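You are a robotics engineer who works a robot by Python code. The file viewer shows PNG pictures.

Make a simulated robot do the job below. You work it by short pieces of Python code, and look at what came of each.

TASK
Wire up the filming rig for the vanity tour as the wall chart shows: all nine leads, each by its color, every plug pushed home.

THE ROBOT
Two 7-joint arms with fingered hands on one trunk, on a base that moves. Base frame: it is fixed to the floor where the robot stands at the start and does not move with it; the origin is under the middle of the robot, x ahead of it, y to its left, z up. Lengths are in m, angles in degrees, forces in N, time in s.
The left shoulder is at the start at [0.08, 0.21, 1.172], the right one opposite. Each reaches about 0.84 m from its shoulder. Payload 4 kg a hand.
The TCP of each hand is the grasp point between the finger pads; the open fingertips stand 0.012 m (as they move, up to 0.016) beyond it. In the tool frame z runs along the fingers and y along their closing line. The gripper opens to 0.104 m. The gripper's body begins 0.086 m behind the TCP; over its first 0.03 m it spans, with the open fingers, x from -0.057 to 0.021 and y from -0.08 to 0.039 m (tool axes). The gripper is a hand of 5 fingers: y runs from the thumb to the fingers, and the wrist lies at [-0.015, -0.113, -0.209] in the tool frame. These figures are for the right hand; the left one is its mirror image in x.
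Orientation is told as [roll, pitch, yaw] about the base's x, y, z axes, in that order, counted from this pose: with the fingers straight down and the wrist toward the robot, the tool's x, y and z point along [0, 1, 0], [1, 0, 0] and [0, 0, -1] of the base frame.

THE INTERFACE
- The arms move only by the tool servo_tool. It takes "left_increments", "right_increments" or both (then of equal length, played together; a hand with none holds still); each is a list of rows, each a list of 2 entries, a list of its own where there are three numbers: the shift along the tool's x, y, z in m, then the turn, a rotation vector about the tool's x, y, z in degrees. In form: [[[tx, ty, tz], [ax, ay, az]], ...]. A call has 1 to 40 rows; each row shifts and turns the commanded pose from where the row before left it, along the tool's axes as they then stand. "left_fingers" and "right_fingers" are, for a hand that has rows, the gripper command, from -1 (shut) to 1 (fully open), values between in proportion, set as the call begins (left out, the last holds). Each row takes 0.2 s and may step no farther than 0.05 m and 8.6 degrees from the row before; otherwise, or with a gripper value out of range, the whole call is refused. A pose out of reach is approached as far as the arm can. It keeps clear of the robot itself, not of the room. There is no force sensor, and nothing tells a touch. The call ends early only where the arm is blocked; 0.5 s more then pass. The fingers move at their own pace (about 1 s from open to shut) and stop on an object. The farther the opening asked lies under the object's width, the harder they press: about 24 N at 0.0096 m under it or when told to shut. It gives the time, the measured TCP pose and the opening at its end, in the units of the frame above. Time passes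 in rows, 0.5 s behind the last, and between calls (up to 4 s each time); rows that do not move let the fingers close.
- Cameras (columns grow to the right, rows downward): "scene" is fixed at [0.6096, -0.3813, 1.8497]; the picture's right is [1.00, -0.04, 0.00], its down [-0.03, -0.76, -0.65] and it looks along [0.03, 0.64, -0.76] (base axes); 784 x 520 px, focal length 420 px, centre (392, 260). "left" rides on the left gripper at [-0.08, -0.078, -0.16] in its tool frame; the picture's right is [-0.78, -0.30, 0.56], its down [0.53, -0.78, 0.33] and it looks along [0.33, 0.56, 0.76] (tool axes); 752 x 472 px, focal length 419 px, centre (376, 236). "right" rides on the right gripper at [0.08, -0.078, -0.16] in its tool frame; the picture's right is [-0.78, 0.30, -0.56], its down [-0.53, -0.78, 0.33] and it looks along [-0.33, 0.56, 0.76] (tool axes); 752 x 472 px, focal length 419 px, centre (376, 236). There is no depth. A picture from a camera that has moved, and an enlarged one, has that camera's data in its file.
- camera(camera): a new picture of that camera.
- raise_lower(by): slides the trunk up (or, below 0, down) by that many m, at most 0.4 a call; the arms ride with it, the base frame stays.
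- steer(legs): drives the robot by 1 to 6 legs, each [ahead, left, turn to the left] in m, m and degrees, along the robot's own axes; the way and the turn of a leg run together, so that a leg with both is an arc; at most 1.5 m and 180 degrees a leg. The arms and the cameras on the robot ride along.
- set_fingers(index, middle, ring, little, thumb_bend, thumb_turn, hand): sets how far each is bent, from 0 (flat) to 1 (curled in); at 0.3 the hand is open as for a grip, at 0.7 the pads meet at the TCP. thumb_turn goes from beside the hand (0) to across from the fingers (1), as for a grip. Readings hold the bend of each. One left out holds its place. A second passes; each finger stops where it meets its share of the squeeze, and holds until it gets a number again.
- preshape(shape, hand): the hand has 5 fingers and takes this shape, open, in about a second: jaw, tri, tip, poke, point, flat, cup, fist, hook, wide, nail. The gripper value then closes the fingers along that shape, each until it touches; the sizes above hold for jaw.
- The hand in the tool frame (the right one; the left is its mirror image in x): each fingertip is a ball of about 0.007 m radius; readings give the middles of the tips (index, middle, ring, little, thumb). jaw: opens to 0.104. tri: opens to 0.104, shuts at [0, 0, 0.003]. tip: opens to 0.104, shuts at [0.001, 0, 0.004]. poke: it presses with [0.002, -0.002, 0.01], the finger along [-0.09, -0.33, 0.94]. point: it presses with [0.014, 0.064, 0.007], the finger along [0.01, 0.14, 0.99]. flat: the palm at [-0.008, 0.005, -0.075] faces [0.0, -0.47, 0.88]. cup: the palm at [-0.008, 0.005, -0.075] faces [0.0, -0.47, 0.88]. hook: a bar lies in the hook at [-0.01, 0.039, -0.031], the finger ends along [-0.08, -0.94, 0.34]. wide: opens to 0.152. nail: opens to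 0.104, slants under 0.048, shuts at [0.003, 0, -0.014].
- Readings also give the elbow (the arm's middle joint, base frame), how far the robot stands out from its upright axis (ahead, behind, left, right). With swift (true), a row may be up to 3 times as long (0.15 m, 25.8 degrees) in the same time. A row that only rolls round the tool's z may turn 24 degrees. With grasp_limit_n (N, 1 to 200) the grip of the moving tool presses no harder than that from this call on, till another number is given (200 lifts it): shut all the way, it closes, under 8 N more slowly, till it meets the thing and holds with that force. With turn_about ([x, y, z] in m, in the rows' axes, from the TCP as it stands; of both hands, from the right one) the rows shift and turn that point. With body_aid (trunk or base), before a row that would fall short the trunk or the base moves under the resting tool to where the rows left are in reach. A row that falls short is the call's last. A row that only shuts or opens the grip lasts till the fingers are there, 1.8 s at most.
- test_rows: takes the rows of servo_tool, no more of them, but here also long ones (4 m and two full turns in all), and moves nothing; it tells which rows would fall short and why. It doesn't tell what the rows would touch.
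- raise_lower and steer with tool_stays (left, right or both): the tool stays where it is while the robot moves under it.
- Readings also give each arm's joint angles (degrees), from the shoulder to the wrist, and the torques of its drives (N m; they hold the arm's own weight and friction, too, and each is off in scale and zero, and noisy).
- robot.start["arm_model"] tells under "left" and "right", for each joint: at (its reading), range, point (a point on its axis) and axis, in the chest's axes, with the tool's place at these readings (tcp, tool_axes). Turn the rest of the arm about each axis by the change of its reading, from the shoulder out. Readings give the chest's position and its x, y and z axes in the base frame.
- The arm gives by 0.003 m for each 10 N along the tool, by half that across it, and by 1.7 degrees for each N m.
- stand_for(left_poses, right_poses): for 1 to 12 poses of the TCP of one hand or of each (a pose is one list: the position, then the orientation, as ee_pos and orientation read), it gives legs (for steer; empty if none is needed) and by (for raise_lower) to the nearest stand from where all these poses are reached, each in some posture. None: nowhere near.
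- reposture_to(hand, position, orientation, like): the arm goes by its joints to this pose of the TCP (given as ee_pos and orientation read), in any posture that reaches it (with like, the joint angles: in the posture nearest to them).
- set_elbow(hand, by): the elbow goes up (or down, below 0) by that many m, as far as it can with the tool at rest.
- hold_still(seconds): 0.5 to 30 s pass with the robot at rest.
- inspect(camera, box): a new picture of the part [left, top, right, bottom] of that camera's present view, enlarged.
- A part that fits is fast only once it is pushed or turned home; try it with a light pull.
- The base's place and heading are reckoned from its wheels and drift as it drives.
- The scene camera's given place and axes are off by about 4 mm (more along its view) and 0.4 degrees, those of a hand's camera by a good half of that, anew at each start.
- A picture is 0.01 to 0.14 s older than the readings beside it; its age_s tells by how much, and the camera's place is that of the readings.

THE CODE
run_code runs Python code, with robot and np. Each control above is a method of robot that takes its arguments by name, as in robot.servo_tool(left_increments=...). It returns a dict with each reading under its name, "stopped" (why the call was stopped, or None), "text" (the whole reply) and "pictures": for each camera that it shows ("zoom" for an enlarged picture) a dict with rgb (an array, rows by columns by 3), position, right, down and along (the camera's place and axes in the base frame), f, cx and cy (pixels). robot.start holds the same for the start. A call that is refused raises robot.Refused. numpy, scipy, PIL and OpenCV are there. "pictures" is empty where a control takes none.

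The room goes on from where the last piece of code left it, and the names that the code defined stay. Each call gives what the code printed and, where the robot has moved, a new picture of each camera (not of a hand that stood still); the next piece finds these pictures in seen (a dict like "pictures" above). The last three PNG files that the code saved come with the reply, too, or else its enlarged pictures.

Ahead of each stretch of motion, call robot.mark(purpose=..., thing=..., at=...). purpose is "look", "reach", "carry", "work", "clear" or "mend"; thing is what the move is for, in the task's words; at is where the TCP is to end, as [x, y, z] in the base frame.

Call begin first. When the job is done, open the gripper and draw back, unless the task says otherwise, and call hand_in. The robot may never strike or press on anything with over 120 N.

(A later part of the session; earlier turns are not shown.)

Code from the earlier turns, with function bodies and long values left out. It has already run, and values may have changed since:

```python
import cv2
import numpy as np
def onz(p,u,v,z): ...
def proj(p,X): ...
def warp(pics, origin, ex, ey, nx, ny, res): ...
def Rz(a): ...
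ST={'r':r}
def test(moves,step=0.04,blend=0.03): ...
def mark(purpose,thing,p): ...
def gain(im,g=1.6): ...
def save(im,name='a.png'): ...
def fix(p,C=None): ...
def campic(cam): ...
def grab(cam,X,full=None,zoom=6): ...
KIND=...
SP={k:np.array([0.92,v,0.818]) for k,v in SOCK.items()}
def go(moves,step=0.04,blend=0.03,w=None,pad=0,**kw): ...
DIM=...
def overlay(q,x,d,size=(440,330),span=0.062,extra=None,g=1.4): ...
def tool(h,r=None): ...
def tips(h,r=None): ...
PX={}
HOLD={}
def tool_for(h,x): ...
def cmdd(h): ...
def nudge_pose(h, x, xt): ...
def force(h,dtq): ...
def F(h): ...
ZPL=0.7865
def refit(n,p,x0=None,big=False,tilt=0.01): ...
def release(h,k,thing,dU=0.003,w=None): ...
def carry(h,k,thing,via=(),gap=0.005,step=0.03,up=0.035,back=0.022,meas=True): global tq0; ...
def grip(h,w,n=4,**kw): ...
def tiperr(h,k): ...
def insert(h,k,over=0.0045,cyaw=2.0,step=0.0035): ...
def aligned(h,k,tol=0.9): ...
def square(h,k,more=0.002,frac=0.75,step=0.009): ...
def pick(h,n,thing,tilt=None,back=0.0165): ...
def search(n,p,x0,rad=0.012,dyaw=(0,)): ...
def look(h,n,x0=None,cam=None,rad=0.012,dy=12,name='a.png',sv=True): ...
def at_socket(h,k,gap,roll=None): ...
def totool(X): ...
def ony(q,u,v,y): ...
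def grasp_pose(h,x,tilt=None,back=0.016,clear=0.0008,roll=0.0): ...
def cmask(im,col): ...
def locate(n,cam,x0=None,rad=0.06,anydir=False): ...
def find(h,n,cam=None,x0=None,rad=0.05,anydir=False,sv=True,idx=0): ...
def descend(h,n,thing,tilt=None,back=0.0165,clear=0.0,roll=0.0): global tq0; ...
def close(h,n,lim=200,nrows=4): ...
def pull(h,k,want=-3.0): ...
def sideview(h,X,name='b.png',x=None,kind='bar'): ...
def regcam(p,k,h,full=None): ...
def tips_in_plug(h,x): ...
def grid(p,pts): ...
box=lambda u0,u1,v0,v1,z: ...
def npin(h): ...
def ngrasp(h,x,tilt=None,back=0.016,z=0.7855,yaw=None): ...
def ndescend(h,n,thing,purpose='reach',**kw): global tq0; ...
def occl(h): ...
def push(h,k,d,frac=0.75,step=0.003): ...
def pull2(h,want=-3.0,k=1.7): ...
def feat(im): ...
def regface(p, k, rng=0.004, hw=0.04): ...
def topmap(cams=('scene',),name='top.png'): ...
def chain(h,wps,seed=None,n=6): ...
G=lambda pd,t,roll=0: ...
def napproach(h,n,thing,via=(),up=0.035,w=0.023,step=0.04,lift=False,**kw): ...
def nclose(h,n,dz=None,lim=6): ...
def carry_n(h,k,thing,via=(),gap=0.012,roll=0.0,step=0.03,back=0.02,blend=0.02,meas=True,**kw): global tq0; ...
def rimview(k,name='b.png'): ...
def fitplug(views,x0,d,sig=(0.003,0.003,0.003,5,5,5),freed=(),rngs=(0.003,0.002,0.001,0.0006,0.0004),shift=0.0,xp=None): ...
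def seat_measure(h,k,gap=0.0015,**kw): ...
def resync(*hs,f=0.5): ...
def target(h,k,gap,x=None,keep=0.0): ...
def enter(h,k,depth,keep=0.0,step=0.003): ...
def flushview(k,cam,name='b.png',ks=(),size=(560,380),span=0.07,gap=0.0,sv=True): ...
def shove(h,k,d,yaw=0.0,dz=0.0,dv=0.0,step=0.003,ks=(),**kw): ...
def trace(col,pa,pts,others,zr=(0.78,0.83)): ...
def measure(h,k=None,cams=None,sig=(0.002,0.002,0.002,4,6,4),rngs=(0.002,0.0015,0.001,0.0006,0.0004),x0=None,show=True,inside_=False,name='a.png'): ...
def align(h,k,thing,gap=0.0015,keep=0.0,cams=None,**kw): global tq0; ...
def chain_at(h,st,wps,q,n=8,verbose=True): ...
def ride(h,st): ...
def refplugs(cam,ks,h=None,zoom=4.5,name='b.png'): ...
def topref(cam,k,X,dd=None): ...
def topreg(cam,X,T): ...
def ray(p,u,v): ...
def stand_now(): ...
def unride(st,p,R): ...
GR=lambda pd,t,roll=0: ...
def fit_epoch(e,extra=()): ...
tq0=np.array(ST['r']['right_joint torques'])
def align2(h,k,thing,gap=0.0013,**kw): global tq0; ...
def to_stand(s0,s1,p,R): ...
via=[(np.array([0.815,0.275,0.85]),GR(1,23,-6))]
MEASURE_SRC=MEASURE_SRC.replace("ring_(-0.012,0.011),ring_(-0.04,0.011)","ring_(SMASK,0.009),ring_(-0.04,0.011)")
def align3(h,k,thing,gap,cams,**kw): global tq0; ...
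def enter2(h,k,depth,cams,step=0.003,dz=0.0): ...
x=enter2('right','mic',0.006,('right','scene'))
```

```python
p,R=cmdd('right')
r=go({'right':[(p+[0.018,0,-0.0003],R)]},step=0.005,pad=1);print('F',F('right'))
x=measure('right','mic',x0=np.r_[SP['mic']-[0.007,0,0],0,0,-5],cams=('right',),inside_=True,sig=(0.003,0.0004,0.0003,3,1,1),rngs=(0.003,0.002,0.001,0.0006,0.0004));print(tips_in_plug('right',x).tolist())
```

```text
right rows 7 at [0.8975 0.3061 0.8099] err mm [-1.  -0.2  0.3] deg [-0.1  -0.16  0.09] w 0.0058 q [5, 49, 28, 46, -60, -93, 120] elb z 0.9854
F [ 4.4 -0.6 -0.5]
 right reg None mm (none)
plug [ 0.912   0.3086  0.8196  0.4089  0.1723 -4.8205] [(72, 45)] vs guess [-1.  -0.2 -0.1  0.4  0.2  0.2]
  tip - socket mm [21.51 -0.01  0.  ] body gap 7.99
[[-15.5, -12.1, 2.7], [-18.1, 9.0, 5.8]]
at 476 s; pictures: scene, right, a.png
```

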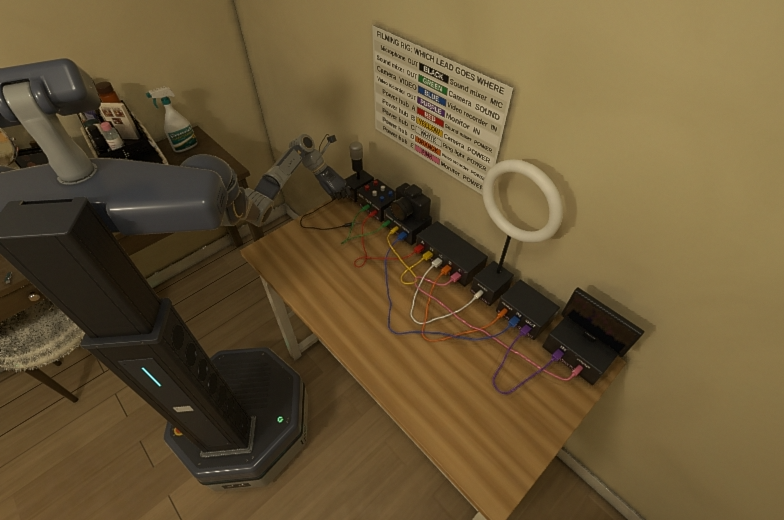

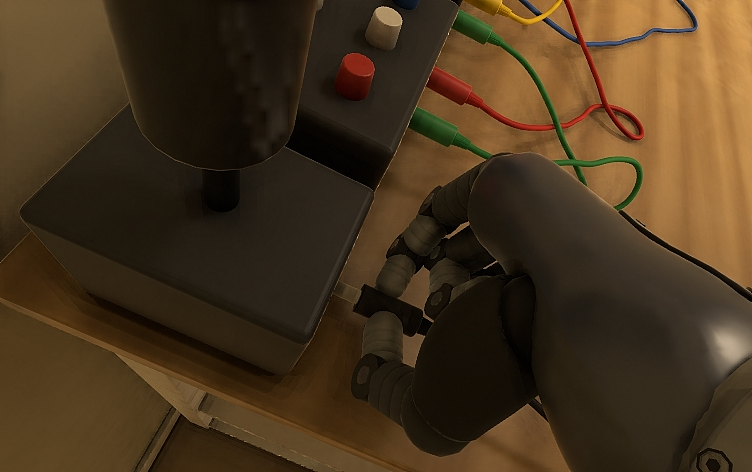

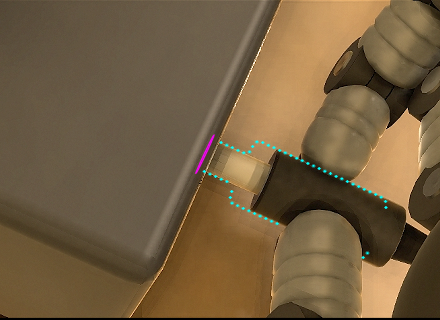

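```python
p,R=cmdd('right');pm,_=tool('right')
r=go({'right':[(p+[0.0145,0,0.0],R)]},step=0.003,pad=1,w={'right':0.0},grasp_limit_n=200);print('F',F('right'),tips('right')[[0,4]].round(4).tolist())
g=grab('right',SP['mic']-[0.012,0,0],None,3.5);a=gain(g['rgb'],1.5)
g=grab('scene',SP['mic']-[0.012,0,0],None,6);save(np.hstack([a,gain(g['rgb'],1.5)[:472]]),'a.png')
```

```text
right rows 8 at [0.9086 0.3072 0.8103] err mm [-4.3  0.9  0.7] deg [-0.2  -0.07  0.19] w 0.0051 q [8, 52, 28, 41, -60, -92, 122] elb z 0.9928
F [ 9.6 -1.6 -1.5] [[0.9078, 0.2979, 0.8237], [0.9061, 0.3184, 0.8252]]
at 479 s; pictures: scene, right, a.png
```

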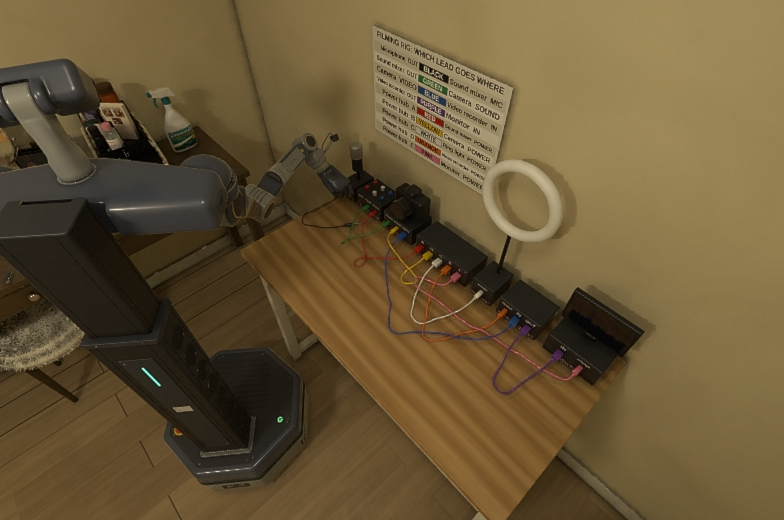

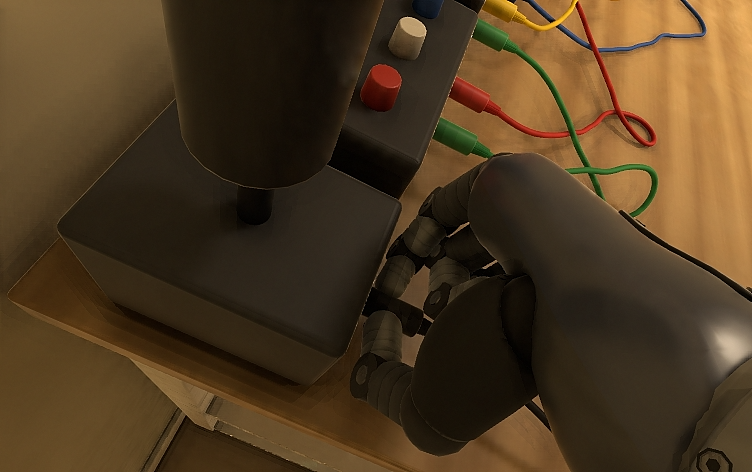

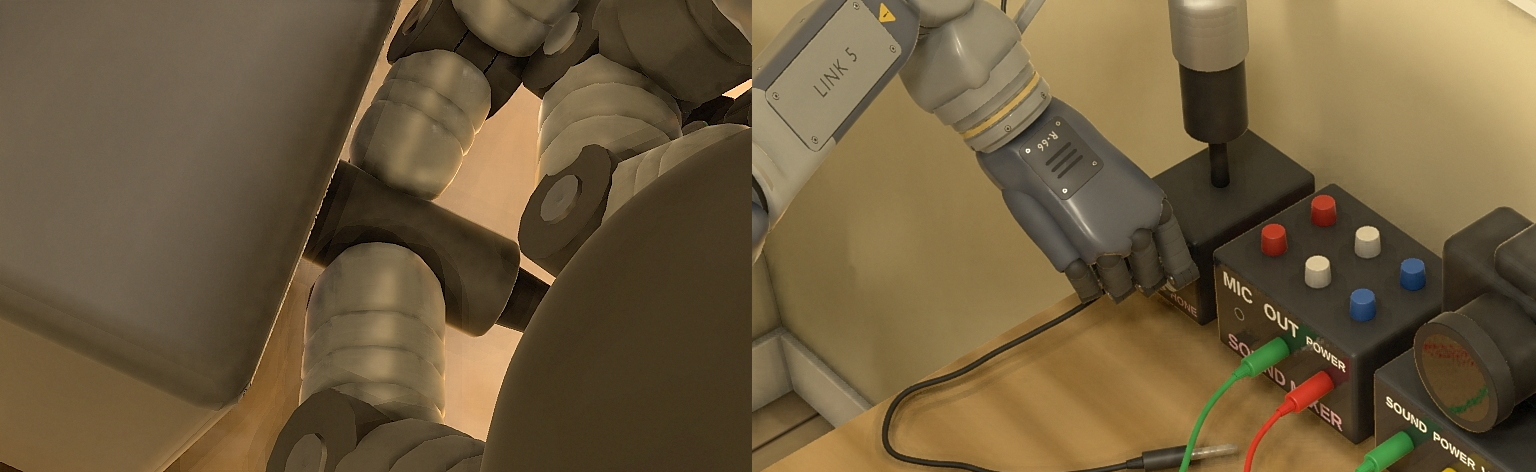

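```python
def rearfit(cam,k,h,refs,name='a.png',x0=None):
    o=refplugs(cam,refs,None,name='b.png');dd=-np.mean(o,0);dd[2]=0
    d=DIM[KIND[k]];p=grab(cam,SP[k]-[0.018,0,0],None,4)
    q=fix(p);duv=(proj(dict(q,position=q['position']+dd),SP[k])-proj(q,SP[k]));p['cx']+=duv[0];p['cy']+=duv[1]
    p['occ']=(occl(h) if h else [])+[SP[k]+np.array([[a,b,cc] for a in(-0.004,0.035) for b in(-0.012,0.012) for cc in(-0.004,0.035)])]
    x,_,info,qq=fitplug([p],np.r_[SP[k]-[0.001,0,0],0,0,0],d,sig=(0.004,0.002,0.00001,3,1,1),shift=0.00001,rngs=(0.004,0.003,0.002,0.001,0.0006,0.0004))
    print(k,'offset mm',((x[:3]-SP[k])*1000).round(2),x[3:].round(1),info);save(overlay(qq[0],x,d,(560,400),0.06,None,1.9),name);return x
x=rearfit('right','mic','right',['mixPWR','camSND'])
```

```text
mixPWR [ 0.33  1.51 -0.  ] [ 1.7  2.3 -1.4] [(64, 63)]
camSND [ 0.39  2.39 -0.  ] [ 3.2  1.5 -3. ] [(64, 63)]
mic offset mm [-0.9  -2.25 -0.  ] [0.7 0.9 0.2] [(35, 27)]
at 479 s; pictures: b.png, a.png
```

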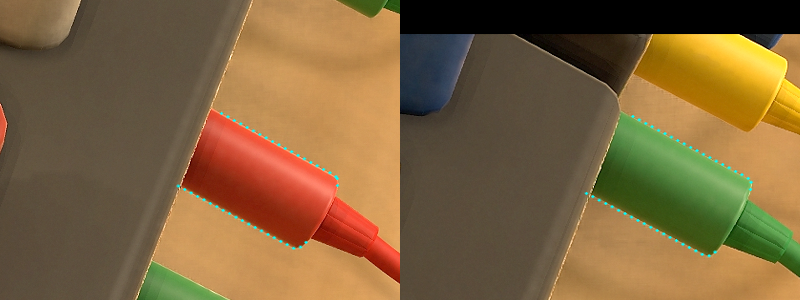

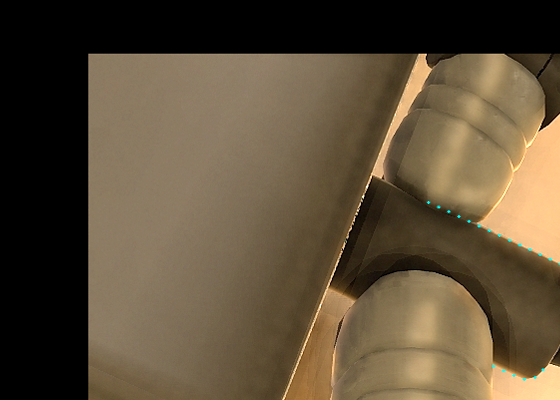

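```python
def edgepic(k,cam='right'):
    g=grab(cam,SP[k]-[0.014,0,0],None,4);q=dict(fix(g),rgb=gain(g['rgb'],1.6))
    return warp([q],SP[k]+[0.006,0.02,0.0],[-1,0,0],[0,-1,0],480,400,0.0001),q['position']
ims=[edgepic('mic')[0]]
p,R=cmdd('right')
r=go({'right':[(p+[0.002,0,0.0],R)]},step=0.003,pad=1);print('F',F('right'));ims.append(edgepic('mic')[0])
f=pull2('right',-3.5,1.9);ims.append(edgepic('mic')[0])
ims=[i.copy() for i in ims]
for i in ims:
    cv2.line(i,(340,0),(340,400),(255,0,255),1);cv2.line(i,(60,0),(60,400),(255,0,255),1)
save(np.hstack(ims),'a.png')
```

```text
right rows 1 at [0.9089 0.3073 0.8103] err mm [-6.1  1.   0.7] deg [-0.31  0.13  0.2 ] w 0.0052 q [8, 52, 28, 41, -60, -91, 122] elb z 0.9947
F [12.9 -0.7 -1.7]
right rows 5 at [0.9074 0.3071 0.8099] err mm [1.1 0.8 0.3] deg [-0.1  -0.16  0.19] w 0.0048 q [7, 51, 28, 43, -60, -92, 121] elb z 0.9898
pull F [-3.4 -1.3  1.5]
at 480 s; pictures: scene, a.png
```

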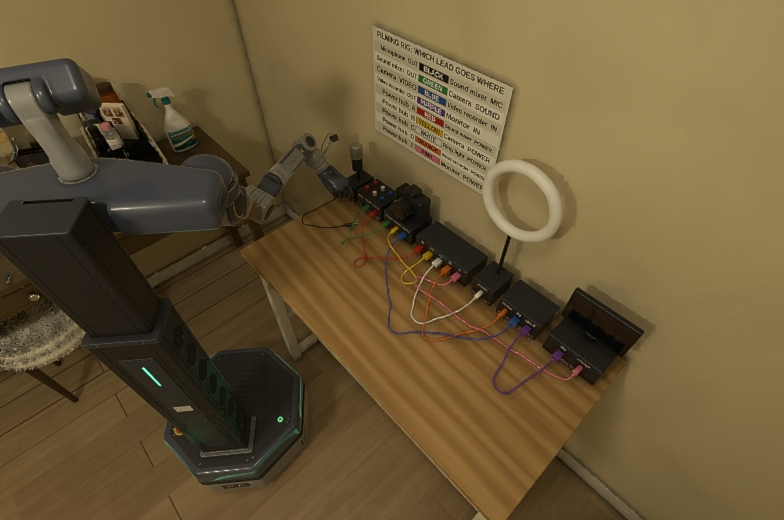

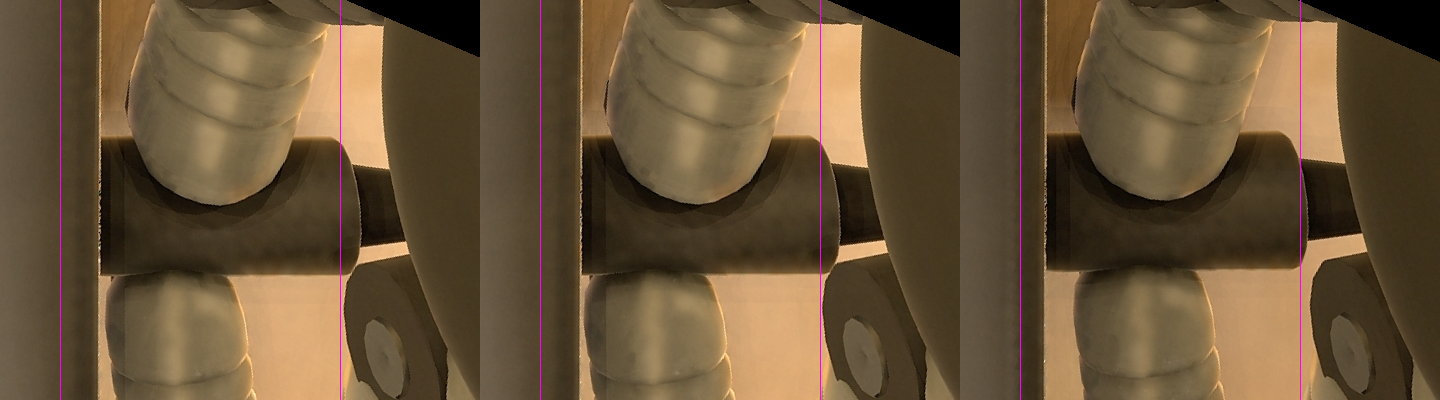

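```python
r=release('right','mic','black lead, plug in microphone OUT',dU=0.002,w=0.022)
g=grab('scene',np.array([0.79,0.23,0.79]),None,6);q=dict(fix(g),rgb=gain(g['rgb'],1.3))
im=warp([q],np.array([0.93,0.36,0.7865]),[0,-1,0],[-1,0,0],700,750,0.0004);save(im,'a.png')
a=look('right','black1',x0=np.array([0.815,0.208,ZPL,-5,0,0]),cam='scene',rad=0.025,dy=28,name='b.png')
```

```text
right rows 1 at [0.9076 0.3068 0.8101] err mm [-0.7  0.5  0.5] deg [-0.1  -0.16  0.09] w 0.0223 q [7, 51, 28, 43, -60, -92, 121] elb z 0.9942
black1 scene [  0.8389   0.1879 -29.9576] [(160, 140)] shift [ 23.9 -20.1] -25.0
at 482 s; pictures: scene, right, a.png, b.png
```

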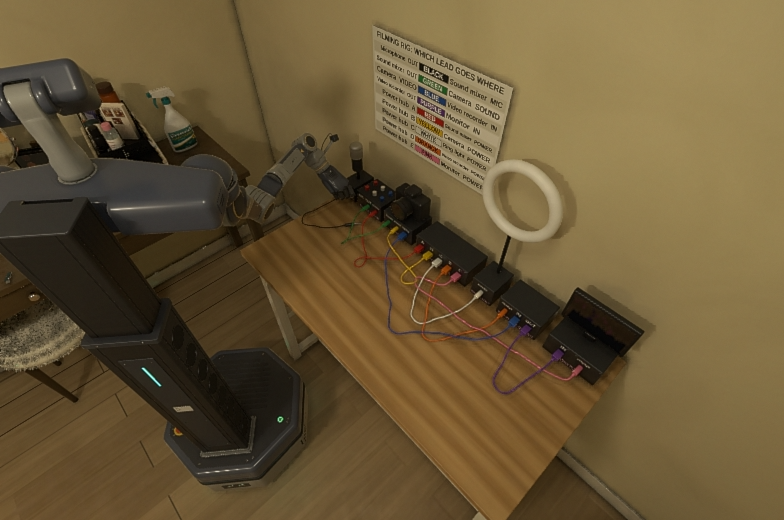

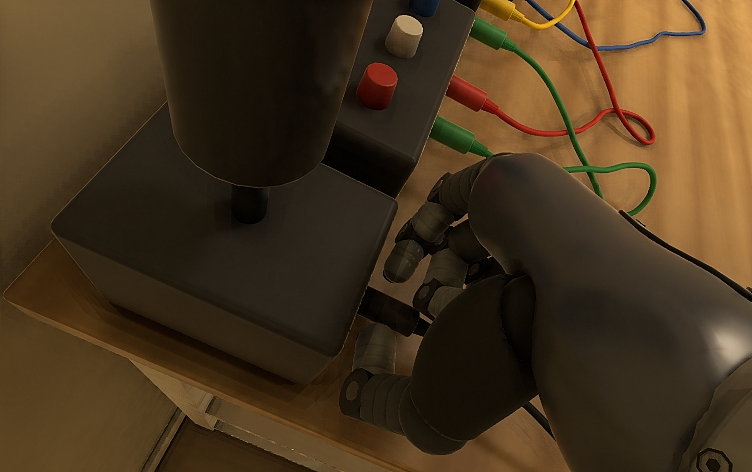

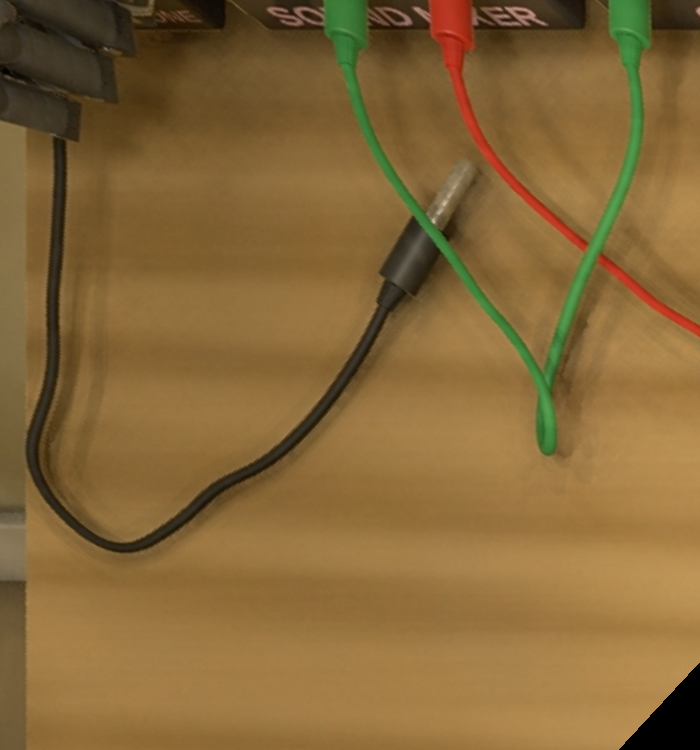

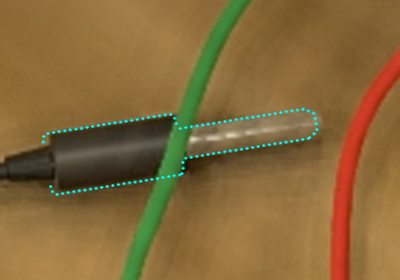

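```python
b1=ngrasp('right',PX['black1'],back=0.0195);p,R=tool('right');resync('right')
wp=[(p+[-0.012,0,0.028],R),(p+[-0.04,-0.01,0.055],R),(b1[0]+[0.005,0.02,0.085],GR(-24,22)),(b1[0]+[0,0,0.055],b1[1])]
s=chain('right',wp+[b1]);t=test({'right':wp+[b1]})
if 'every row' in t['text']:
    mark('reach','black lead, second plug',b1[0])
    r=go({'right':wp},step=0.035,blend=0.02,w={'right':0.0225})
    B1s=PX['black1'].copy();im=look('right','black1',rad=0.008)
```

```text
[0.896 0.307 0.838] [  5.  50.  28.  49. -60. -96. 118.] 0.0001 elb [0.55 0.28 0.99] wr [0.82 0.41 1.04]
[0.868 0.297 0.865] [   1.   46.   28.   62.  -60. -102.  112.] 0.0001 elb [0.53 0.28 0.98] wr [0.79 0.4  1.06]
[0.83  0.215 0.856] [   2.   41.   32.   67.  -65. -111.  128.] 0.0 elb [0.52 0.27 0.96] wr [0.79 0.36 1.04]
[0.825 0.195 0.826] [   4.   40.   35.   64.  -64. -110.  134.] 0.0001 elb [0.52 0.26 0.96] wr [0.8  0.34 1.01]
[0.825 0.195 0.771] [   5.   38.   36.   56.  -61. -103.  142.] 0.0002 elb [0.51 0.25 0.95] wr [0.8  0.34 0.96]
10 rows: every row is in reach
right fingertips at the last pose, as now bent (base frame): [[0.494, 0.667, 0.785], [0.468, 0.685, 0.812], [0.449, 0.684, 0.813], [0.436, 0.683, 0.814], [0.486, 0.704, 0.786]]
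right rows 10 at [0.8245 0.1964 0.8267] err mm [-0.4  1.   0.7] deg [-0.21  0.24  0.03] w 0.0223 q [0, 42, 43, 65, -70, -107, 132] elb z 0.9611
black1 right [  0.8401   0.1879 -30.9767] [(129, 113)] shift [1.2 0. ] -1.0
at 484 s; pictures: scene, right, a.png
```

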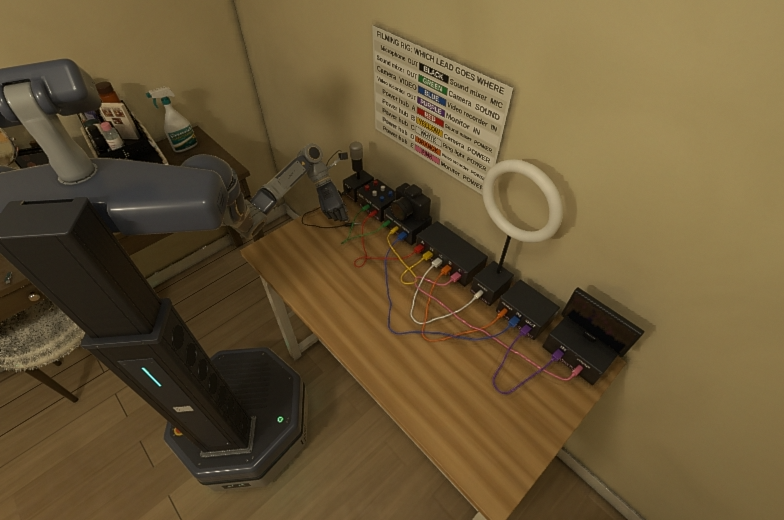

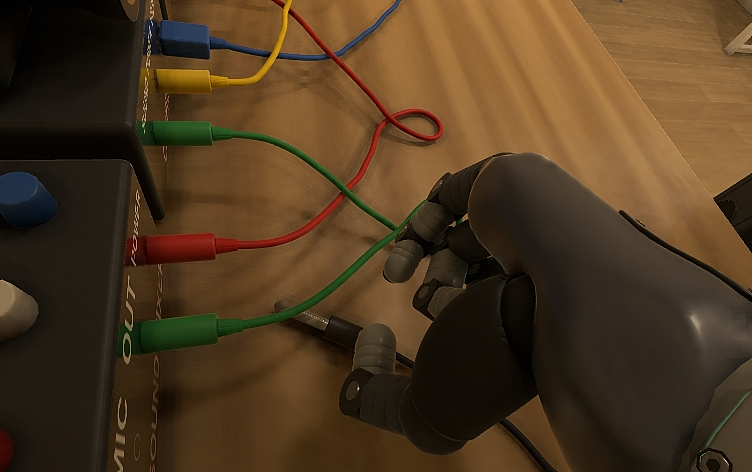

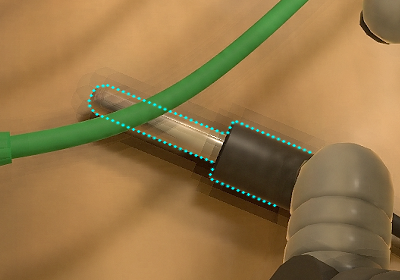

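```python
r=ndescend('right','black1','black lead, second plug',back=0.0195,z=0.7855)
g=grab('right',PX['black1'][:3],None,3);a=gain(g['rgb'],1.4)
g=grab('scene',PX['black1'][:3],None,6);save(np.hstack([a,gain(g['rgb'],1.5)[:472]]),'a.png')
```

```text
right rows 6 at [0.8264 0.1968 0.7739] err mm [0.1 1.2 2.9] deg [-0.05 -0.09  0.15] w 0.0224 q [2, 40, 44, 56, -67, -102, 140] elb z 0.9551
tips [[0.8153, 0.183, 0.7886], [0.833, 0.2156, 0.7902]] F [-0.3 -1.  -5.8] [[0.0033, 0.0175, -0.0146], [-0.008, -0.0037, -0.048], [-0.0249, -0.0065, -0.0551], [-0.0366, -0.008, -0.0624], [0.0025, -0.0195, -0.0166]]
at 486 s; pictures: scene, right, a.png
```

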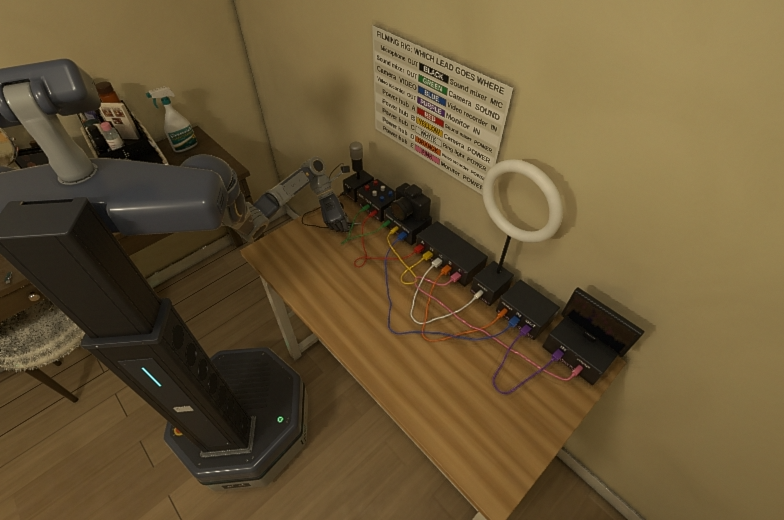

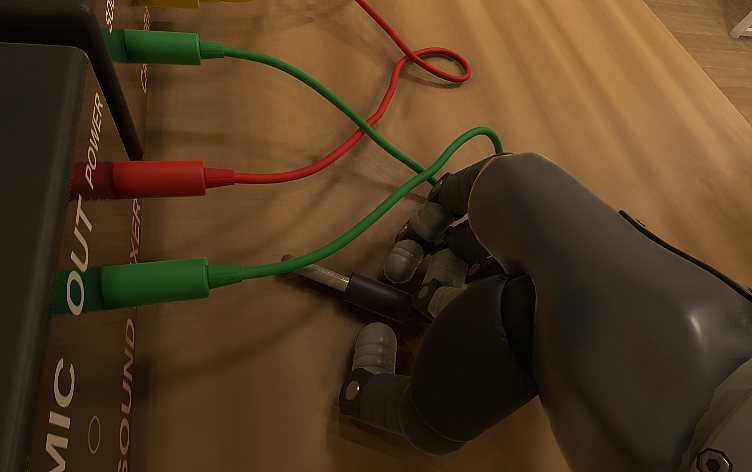

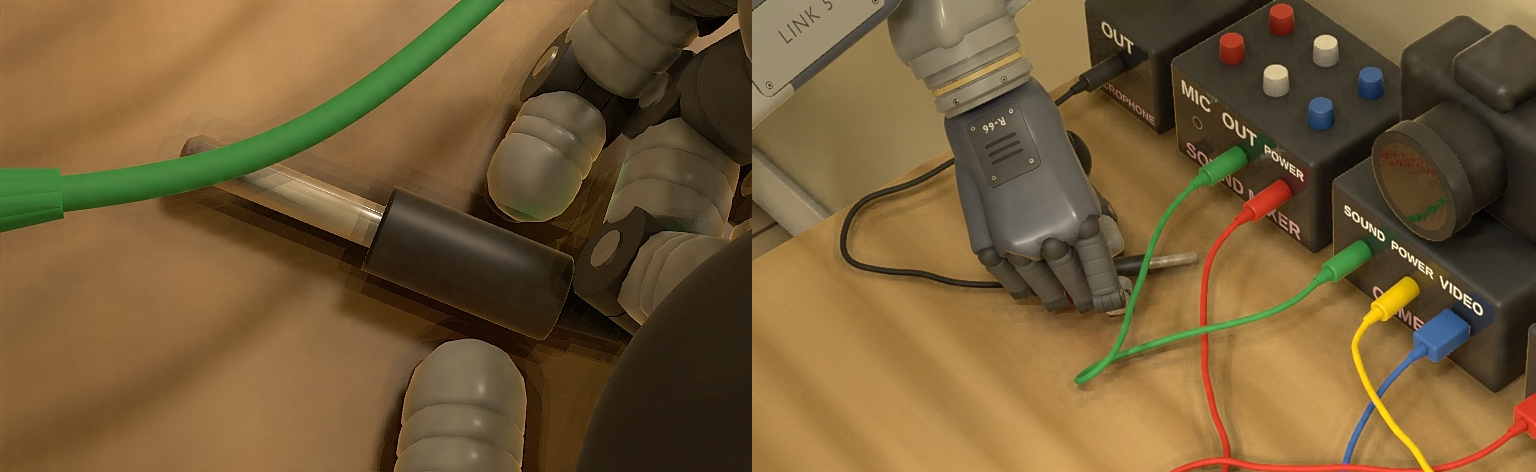

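```python
x=nclose('right','black1',dz=0.0015)
if ST['r']['right_width']>0.006:
    p,R=cmdd('right');mark('carry','black lead, plug to sound mixer MIC',SP['mixMIC']-[0.06,0,0.008])
    r=go({'right':[(p+[0,0,0.016],R)]},step=0.008,w={'right':0.0},grasp_limit_n=12)
    r=go({'right':[(p+[-0.026,0.022,0.022],Rz(6)@R),(np.array([0.815,0.232,0.812]),GR(-6,22,-10))]},step=0.02,blend=0.012,w={'right':0.0},grasp_limit_n=14)
    x=measure('right',None,cams=('right','scene'),sig=(0.003,0.003,0.002,6,6,1),rngs=(0.004,0.003,0.002,0.001,0.0006,0.0004));print(tips_in_plug('right',x))
```

```text
right rows 1 at [0.8269 0.1959 0.773 ] err mm [0.6 0.3 3.5] deg [-0.05 -0.09  0.15] w 0.0101 q [2, 40, 44, 56, -67, -101, 141] elb z 0.9551
[0.0034, 0.0103, -0.0149] [0.004, -0.013, -0.0162] F [-0.2 -0.9 -6. ]

plug [  0.8414   0.1882   0.7855 -32.8958   0.2273   0.1284] [(117, 93)] vs guess [ 1.3  0.3 -1.  -1.9  0.2  0.1]
[[-18.4, -11.8, 2.7], [-19.1, 11.5, 4.1]]
right rows 5 at [0.8263 0.1955 0.786 ] err mm [ 0.  -0.1  0.5] deg [-0.12  0.19  0.25] w 0.0065 q [1, 41, 44, 58, -67, -103, 139] elb z 0.9552
right rows 10 at [0.8155 0.2309 0.8129] err mm [ 0.5 -1.1  0.9] deg [-0.11 -0.09 -0.05] w 0.0065 q [-10, 29, 44, 84, -54, -97, 116] elb z 0.9261

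plug [ 0.8324  0.2308  0.8243 -4.758   1.7055 10.581 ] [(138, 100), (60, 53)] vs guess [ 0.9  3.  -1.   3.3  1.8  0.6]
[[-18.3 -13.1   2.9]
 [-19.7  10.3   4.9]]
at 491 s; pictures: scene, right, g.png, a.png
```

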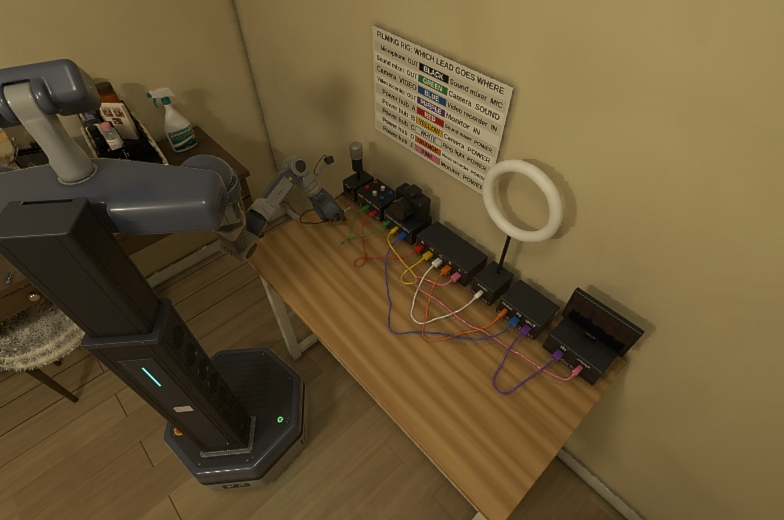

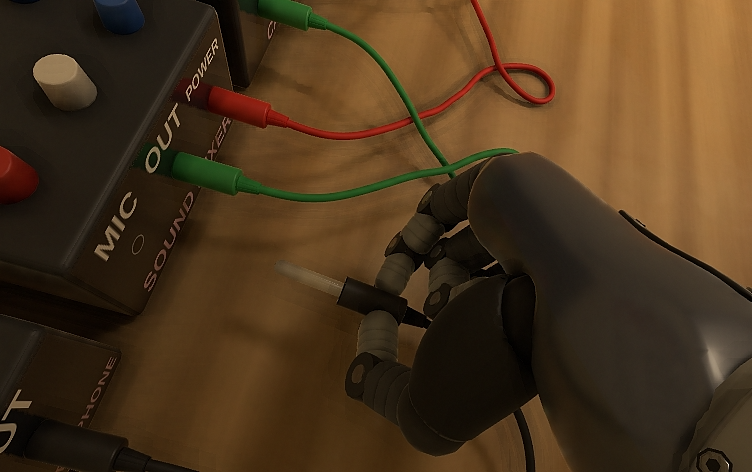

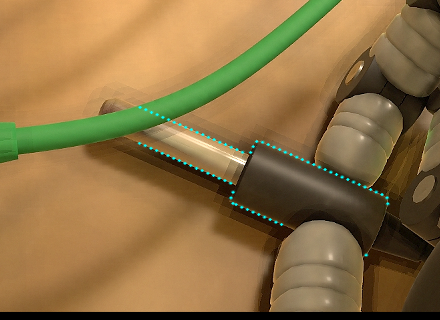

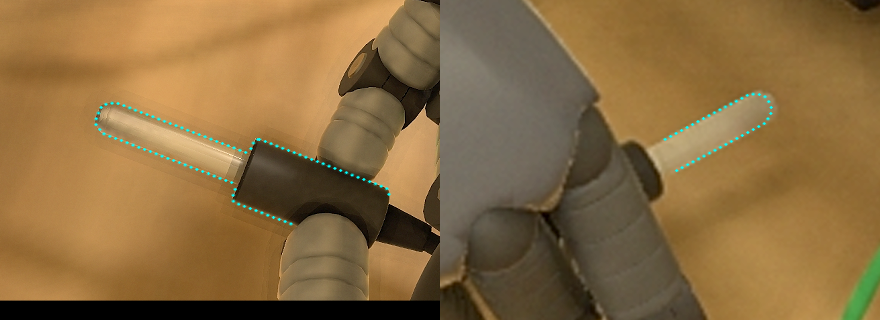

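```python
def pose_n(h,k,gap,roll):
    t,M,kind=HOLD[h];xt=np.r_[SP[k]-[DIM[kind]['tl']+gap,0,0],0,0,0.];p,R=tool_for(h,xt);y=R[:,1]*(1 if h=='left' else -1)
    xt[5]=-np.degrees(np.arctan2(y[2],y[1]))+roll;return tool_for(h,xt)
for roll in (-14,-18):
    p_,R_=pose_n('right','mixMIC',-0.033,roll);c_=p_+R_@[0.085,-0.086,-0.171];print(roll,p_.round(3),'camera housing',c_.round(3),'to mic axis',np.hypot(c_[0]-0.965,c_[1]-0.309).round(3))
    s=chain('right',[pose_n('right','mixMIC',0.009,roll),(p_+[0.005,0,0],R_)])
t=test({'right':[pose_n('right','mixMIC',0.009,-18),(p_+[0.005,0,0],R_)]})
q=fix(campic('scene'));print('mic top',[onz(q,357,144,z).round(3).tolist() for z in (0.98,1.0,1.02)])
save(np.zeros((8,8,3),np.uint8),'a.png')
```

```text
-14 [0.906 0.228 0.81 ] camera housing [0.928 0.357 0.974] to mic axis 0.061
[0.864 0.228 0.81 ] [ -1.  40.  35.  55. -76. -95. 119.] 0.0 elb [0.51 0.26 0.95] wr [0.78 0.39 0.97]
[0.911 0.228 0.81 ] [  8.  48.  33.  41. -78. -91. 123.] 0.0 elb [0.55 0.27 0.98] wr [0.83 0.39 0.97]
-18 [0.906 0.228 0.811] camera housing [0.928 0.368 0.965] to mic axis 0.069
[0.864 0.228 0.811] [  0.  40.  33.  51. -79. -96. 121.] 0.0 elb [0.51 0.27 0.95] wr [0.78 0.4  0.96]
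[0.911 0.228 0.811] [  8.  49.  32.  36. -82. -92. 125.] 0.0 elb [0.55 0.27 0.98] wr [0.83 0.4  0.96]
8 rows: every row is in reach
right fingertips at the last pose, as now bent (base frame): [[0.541, 0.762, 0.826], [0.505, 0.762, 0.859], [0.489, 0.753, 0.858], [0.479, 0.745, 0.858], [0.525, 0.778, 0.821]]
mic top [[0.991, 0.329, 0.98], [0.973, 0.305, 1.0], [0.955, 0.282, 1.02]]
at 491 s; pictures: scene, a.png
```

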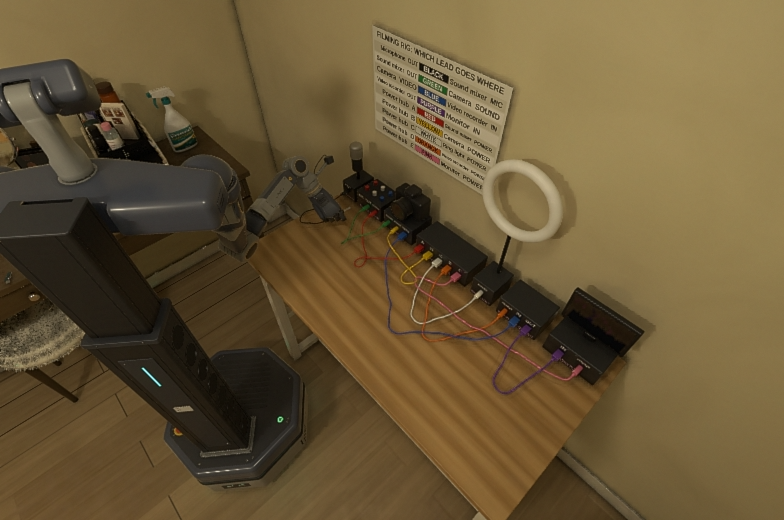

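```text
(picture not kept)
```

```python
carry_n('right','mixMIC','black lead, plug to sound mixer MIC',via=[],gap=0.008,roll=-19,back=0.014,step=0.025,meas=False,w={'right':0.0},grasp_limit_n=15)
x=measure('right','mixMIC',cams=('right','scene'),sig=(0.003,0.003,0.003,5,5,1),rngs=(0.004,0.003,0.002,0.001,0.0006,0.0004));print(tips_in_plug('right',x))
```

```text
to [0.8653 0.2274 0.8108] y axis [-0.0269 -0.9452  0.3254] z axis [ 0.3523 -0.3137 -0.8817]
right rows 10 at [0.8644 0.2277 0.8105] err mm [-0.9  0.3 -0.3] deg [-0.01 -0.12 -0.15] w 0.0066 q [0, 40, 33, 51, -79, -96, 121] elb z 0.955
 right reg [-1.  -0.6] mm (face 0.67) scene reg [0. 0.] mm (fixed)
plug [  0.8827   0.2328   0.821   -2.3332   0.2231 -18.916 ] [(140, 111), (62, 58)] vs guess [ 1.  -1.3  1.6 -2.2  0.1 -0.6]
  tip - socket mm [-7.87 -2.19  1.45] body gap 37.35
[[-19.5 -11.4   3. ]
 [-21.2  11.2   3.6]]
at 494 s; pictures: scene, right, a.png
```

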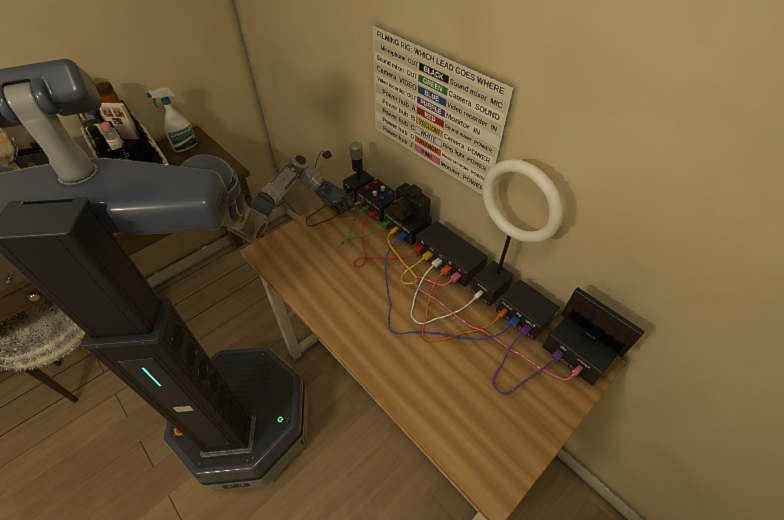

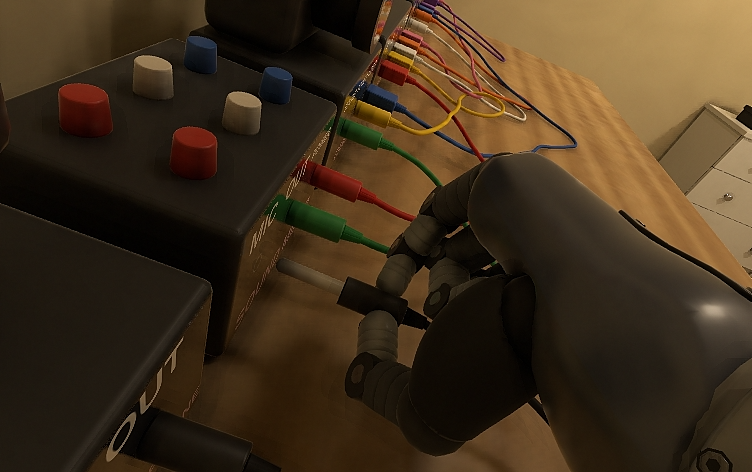

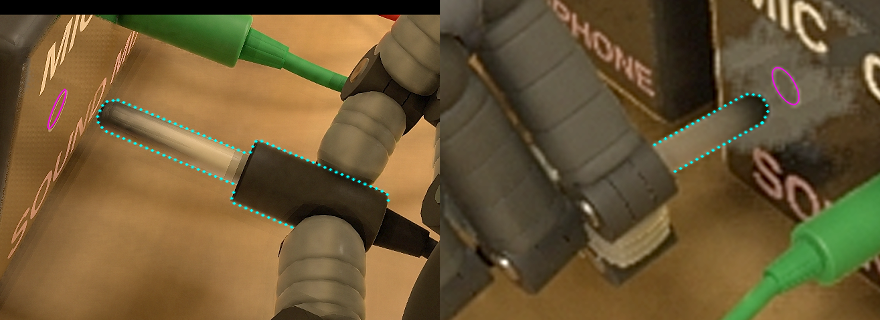

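```python
x=align3('right','mixMIC','black lead, plug into sound mixer MIC',0.0018,('right','scene'))
e_=tiperr('right','mixMIC')
if np.hypot(e_[1],e_[2])<1.1:
    r=go({'right':[nudge_pose('right',x,target('right','mixMIC',0.0004)),nudge_pose('right',x,target('right','mixMIC',-0.006))]},step=0.003,blend=0.0005,pad=1);print('F',F('right'))
    x=measure('right','mixMIC',x0=target('right','mixMIC',-0.005),cams=('right',),inside_=True,name='b.png',sig=(0.003,0.0005,0.0003,3,1,1),rngs=(0.003,0.002,0.001,0.0006,0.0004));print(tips_in_plug('right',x).tolist())
```

```text
right rows 5 at [0.8698 0.2271 0.8095] err mm [-1.7 -0.5 -0.1] deg [-0.11 -0.25 -0.02] w 0.0066 q [0, 39, 32, 52, -79, -94, 120] elb z 0.9516
 right reg [1.6 0.5] mm (face 0.62) scene reg [0. 0.] mm (fixed)
plug [  0.889    0.233    0.8188  -0.2431  -0.2252 -18.1136] [(141, 95), (57, 51)] vs guess [ 0.3 -0.8 -0.9 -0.2 -0.2  0.8]
  tip - socket mm [-1.54 -0.96 -1.02] body gap 31.04
[[-20.6, -11.8, 4.1], [-22.4, 10.8, 4.4]]
at 495 s; pictures: scene, right, a.png
```

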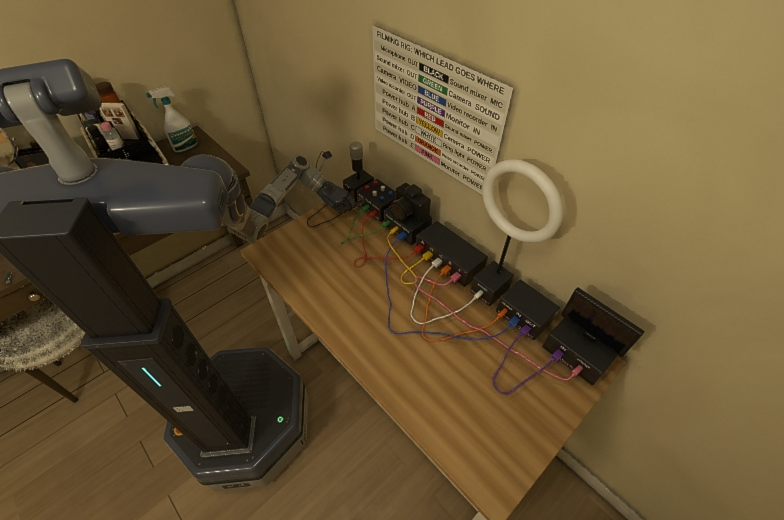

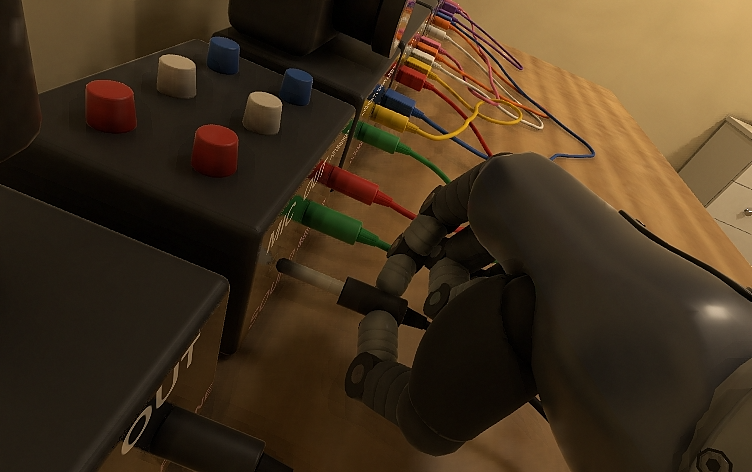

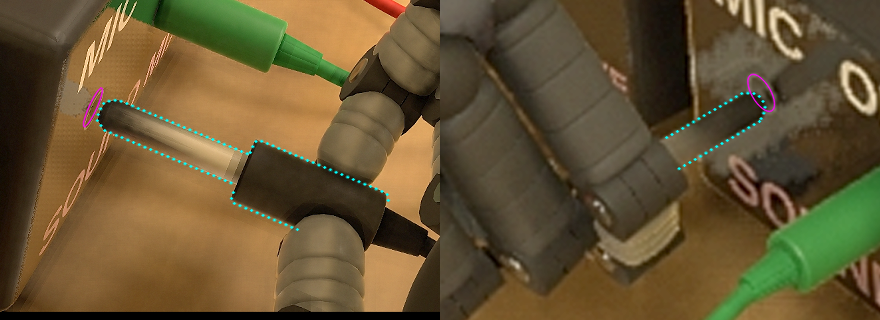

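```python
def enter3(h,k,depth,cams,step=0.003):
    x=ST['x'];g=-tiperr(h,k)[0]*0.001;g2=max(g-0.0004,0.0008)
    r=go({h:[nudge_pose(h,x,target(h,k,g2))]},step=step,pad=1)
    x=measure(h,k,x0=target(h,k,g2),cams=cams,sig=(0.002,0.002,0.002,3,3,1),rngs=(0.002,0.001,0.0006,0.0004));e=tiperr(h,k)
    if np.hypot(e[1],e[2])>1.1: return x
    r=go({h:[nudge_pose(h,x,target(h,k,0.0003)),nudge_pose(h,x,target(h,k,-depth))]},step=step,blend=0.0005,pad=1);print('F',F(h))
    x=measure(h,k,x0=target(h,k,-depth*0.85),cams=(h,),inside_=True,name='b.png',sig=(0.003,0.0005,0.0003,3,1,1),rngs=(0.003,0.002,0.001,0.0006,0.0004));print(tips_in_plug(h,x).tolist());return x
x=enter3('right','mixMIC',0.006,('right','scene'))
```

```text
right rows 1 at [0.8711 0.2284 0.8096] err mm [-0.9  0.  -0.8] deg [-0.11 -0.03 -0.26] w 0.0066 q [1, 40, 32, 52, -79, -94, 120] elb z 0.9536
 right reg [ 1.5 -0.7] mm (face 0.63) scene reg [0. 0.] mm (fixed)
plug [  0.8899   0.2343   0.8203   0.1734   0.2622 -18.6444] [(141, 99), (58, 49)] vs guess [ 0.6  0.4  0.6  0.2  0.3 -0.5]
  tip - socket mm [-0.59  0.54  0.72] body gap 30.09
right rows 6 at [0.8788 0.2273 0.8088] err mm [ 0.3 -0.7 -1.1] deg [-0.11 -0.29 -0.09] w 0.0066 q [2, 41, 32, 49, -79, -94, 120] elb z 0.9565
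F [-0.3  0.3  0.3]
 right reg [ 1.4 -0.6] mm (face 0.64)
plug [  0.8969   0.2337   0.8191   0.0062   0.323  -17.8768] [(116, 78)] vs guess [ 1.3 -0.1 -0.6  0.   0.3  0.8]
  tip - socket mm [ 6.37 -0.1  -0.47] body gap 23.13
[[-19.6, -12.0, 3.3], [-21.3, 10.6, 3.5]]
at 497 s; pictures: scene, right, a.png, b.png
```

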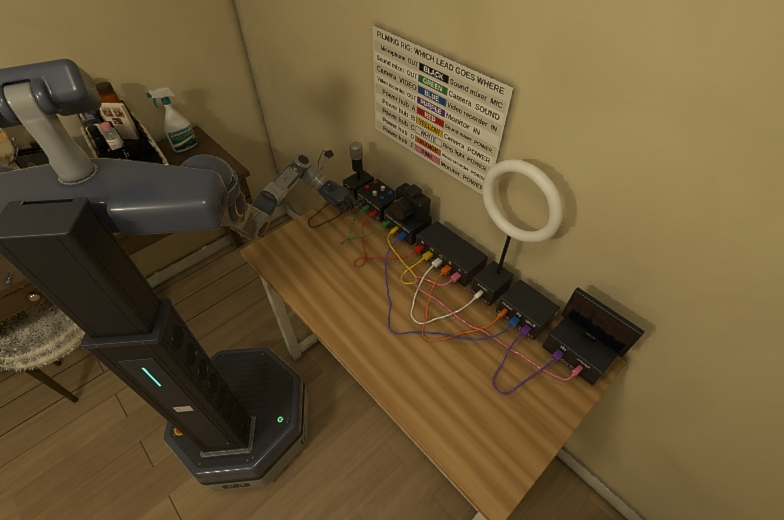

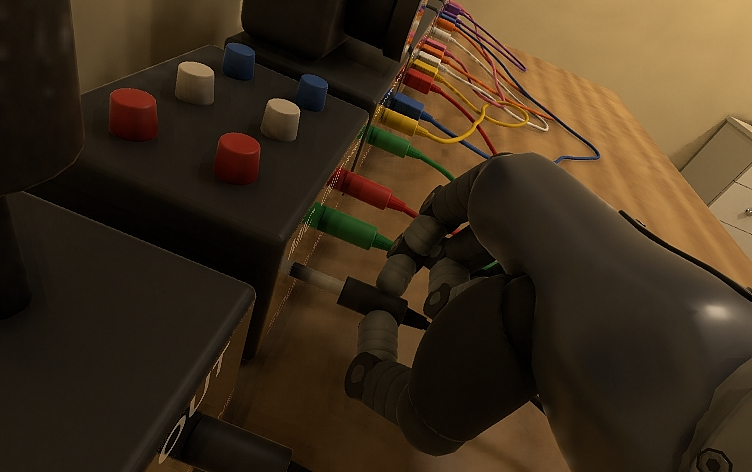

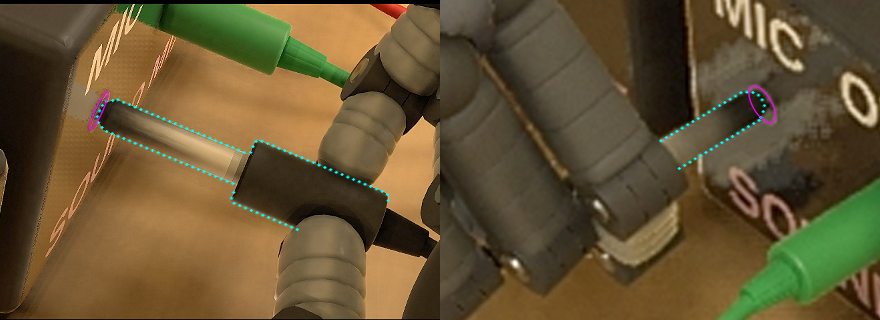

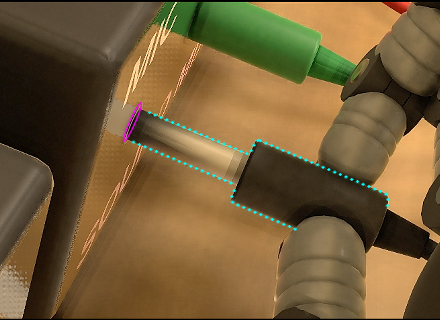

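```python
p,R=cmdd('right')
r=go({'right':[(p+[0.014,0,0.0003],R)]},step=0.005,pad=1);print('F',F('right'))
g=grab('right',SP['mixMIC']-[0.012,0.008,0],None,3);a=gain(g['rgb'],1.5)
g=grab('scene',np.array([0.92,0.27,0.89]),None,6);save(np.hstack([a,gain(g['rgb'],1.5)[:472]]),'a.png')
```

```text
right rows 6 at [0.8908 0.2281 0.8102] err mm [-1.7  0.1  0. ] deg [-0.11 -0.1  -0.25] w 0.0068 q [4, 43, 31, 46, -80, -93, 121] elb z 0.9643
F [4.9 0.7 0.3]
at 499 s; pictures: scene, right, a.png
```

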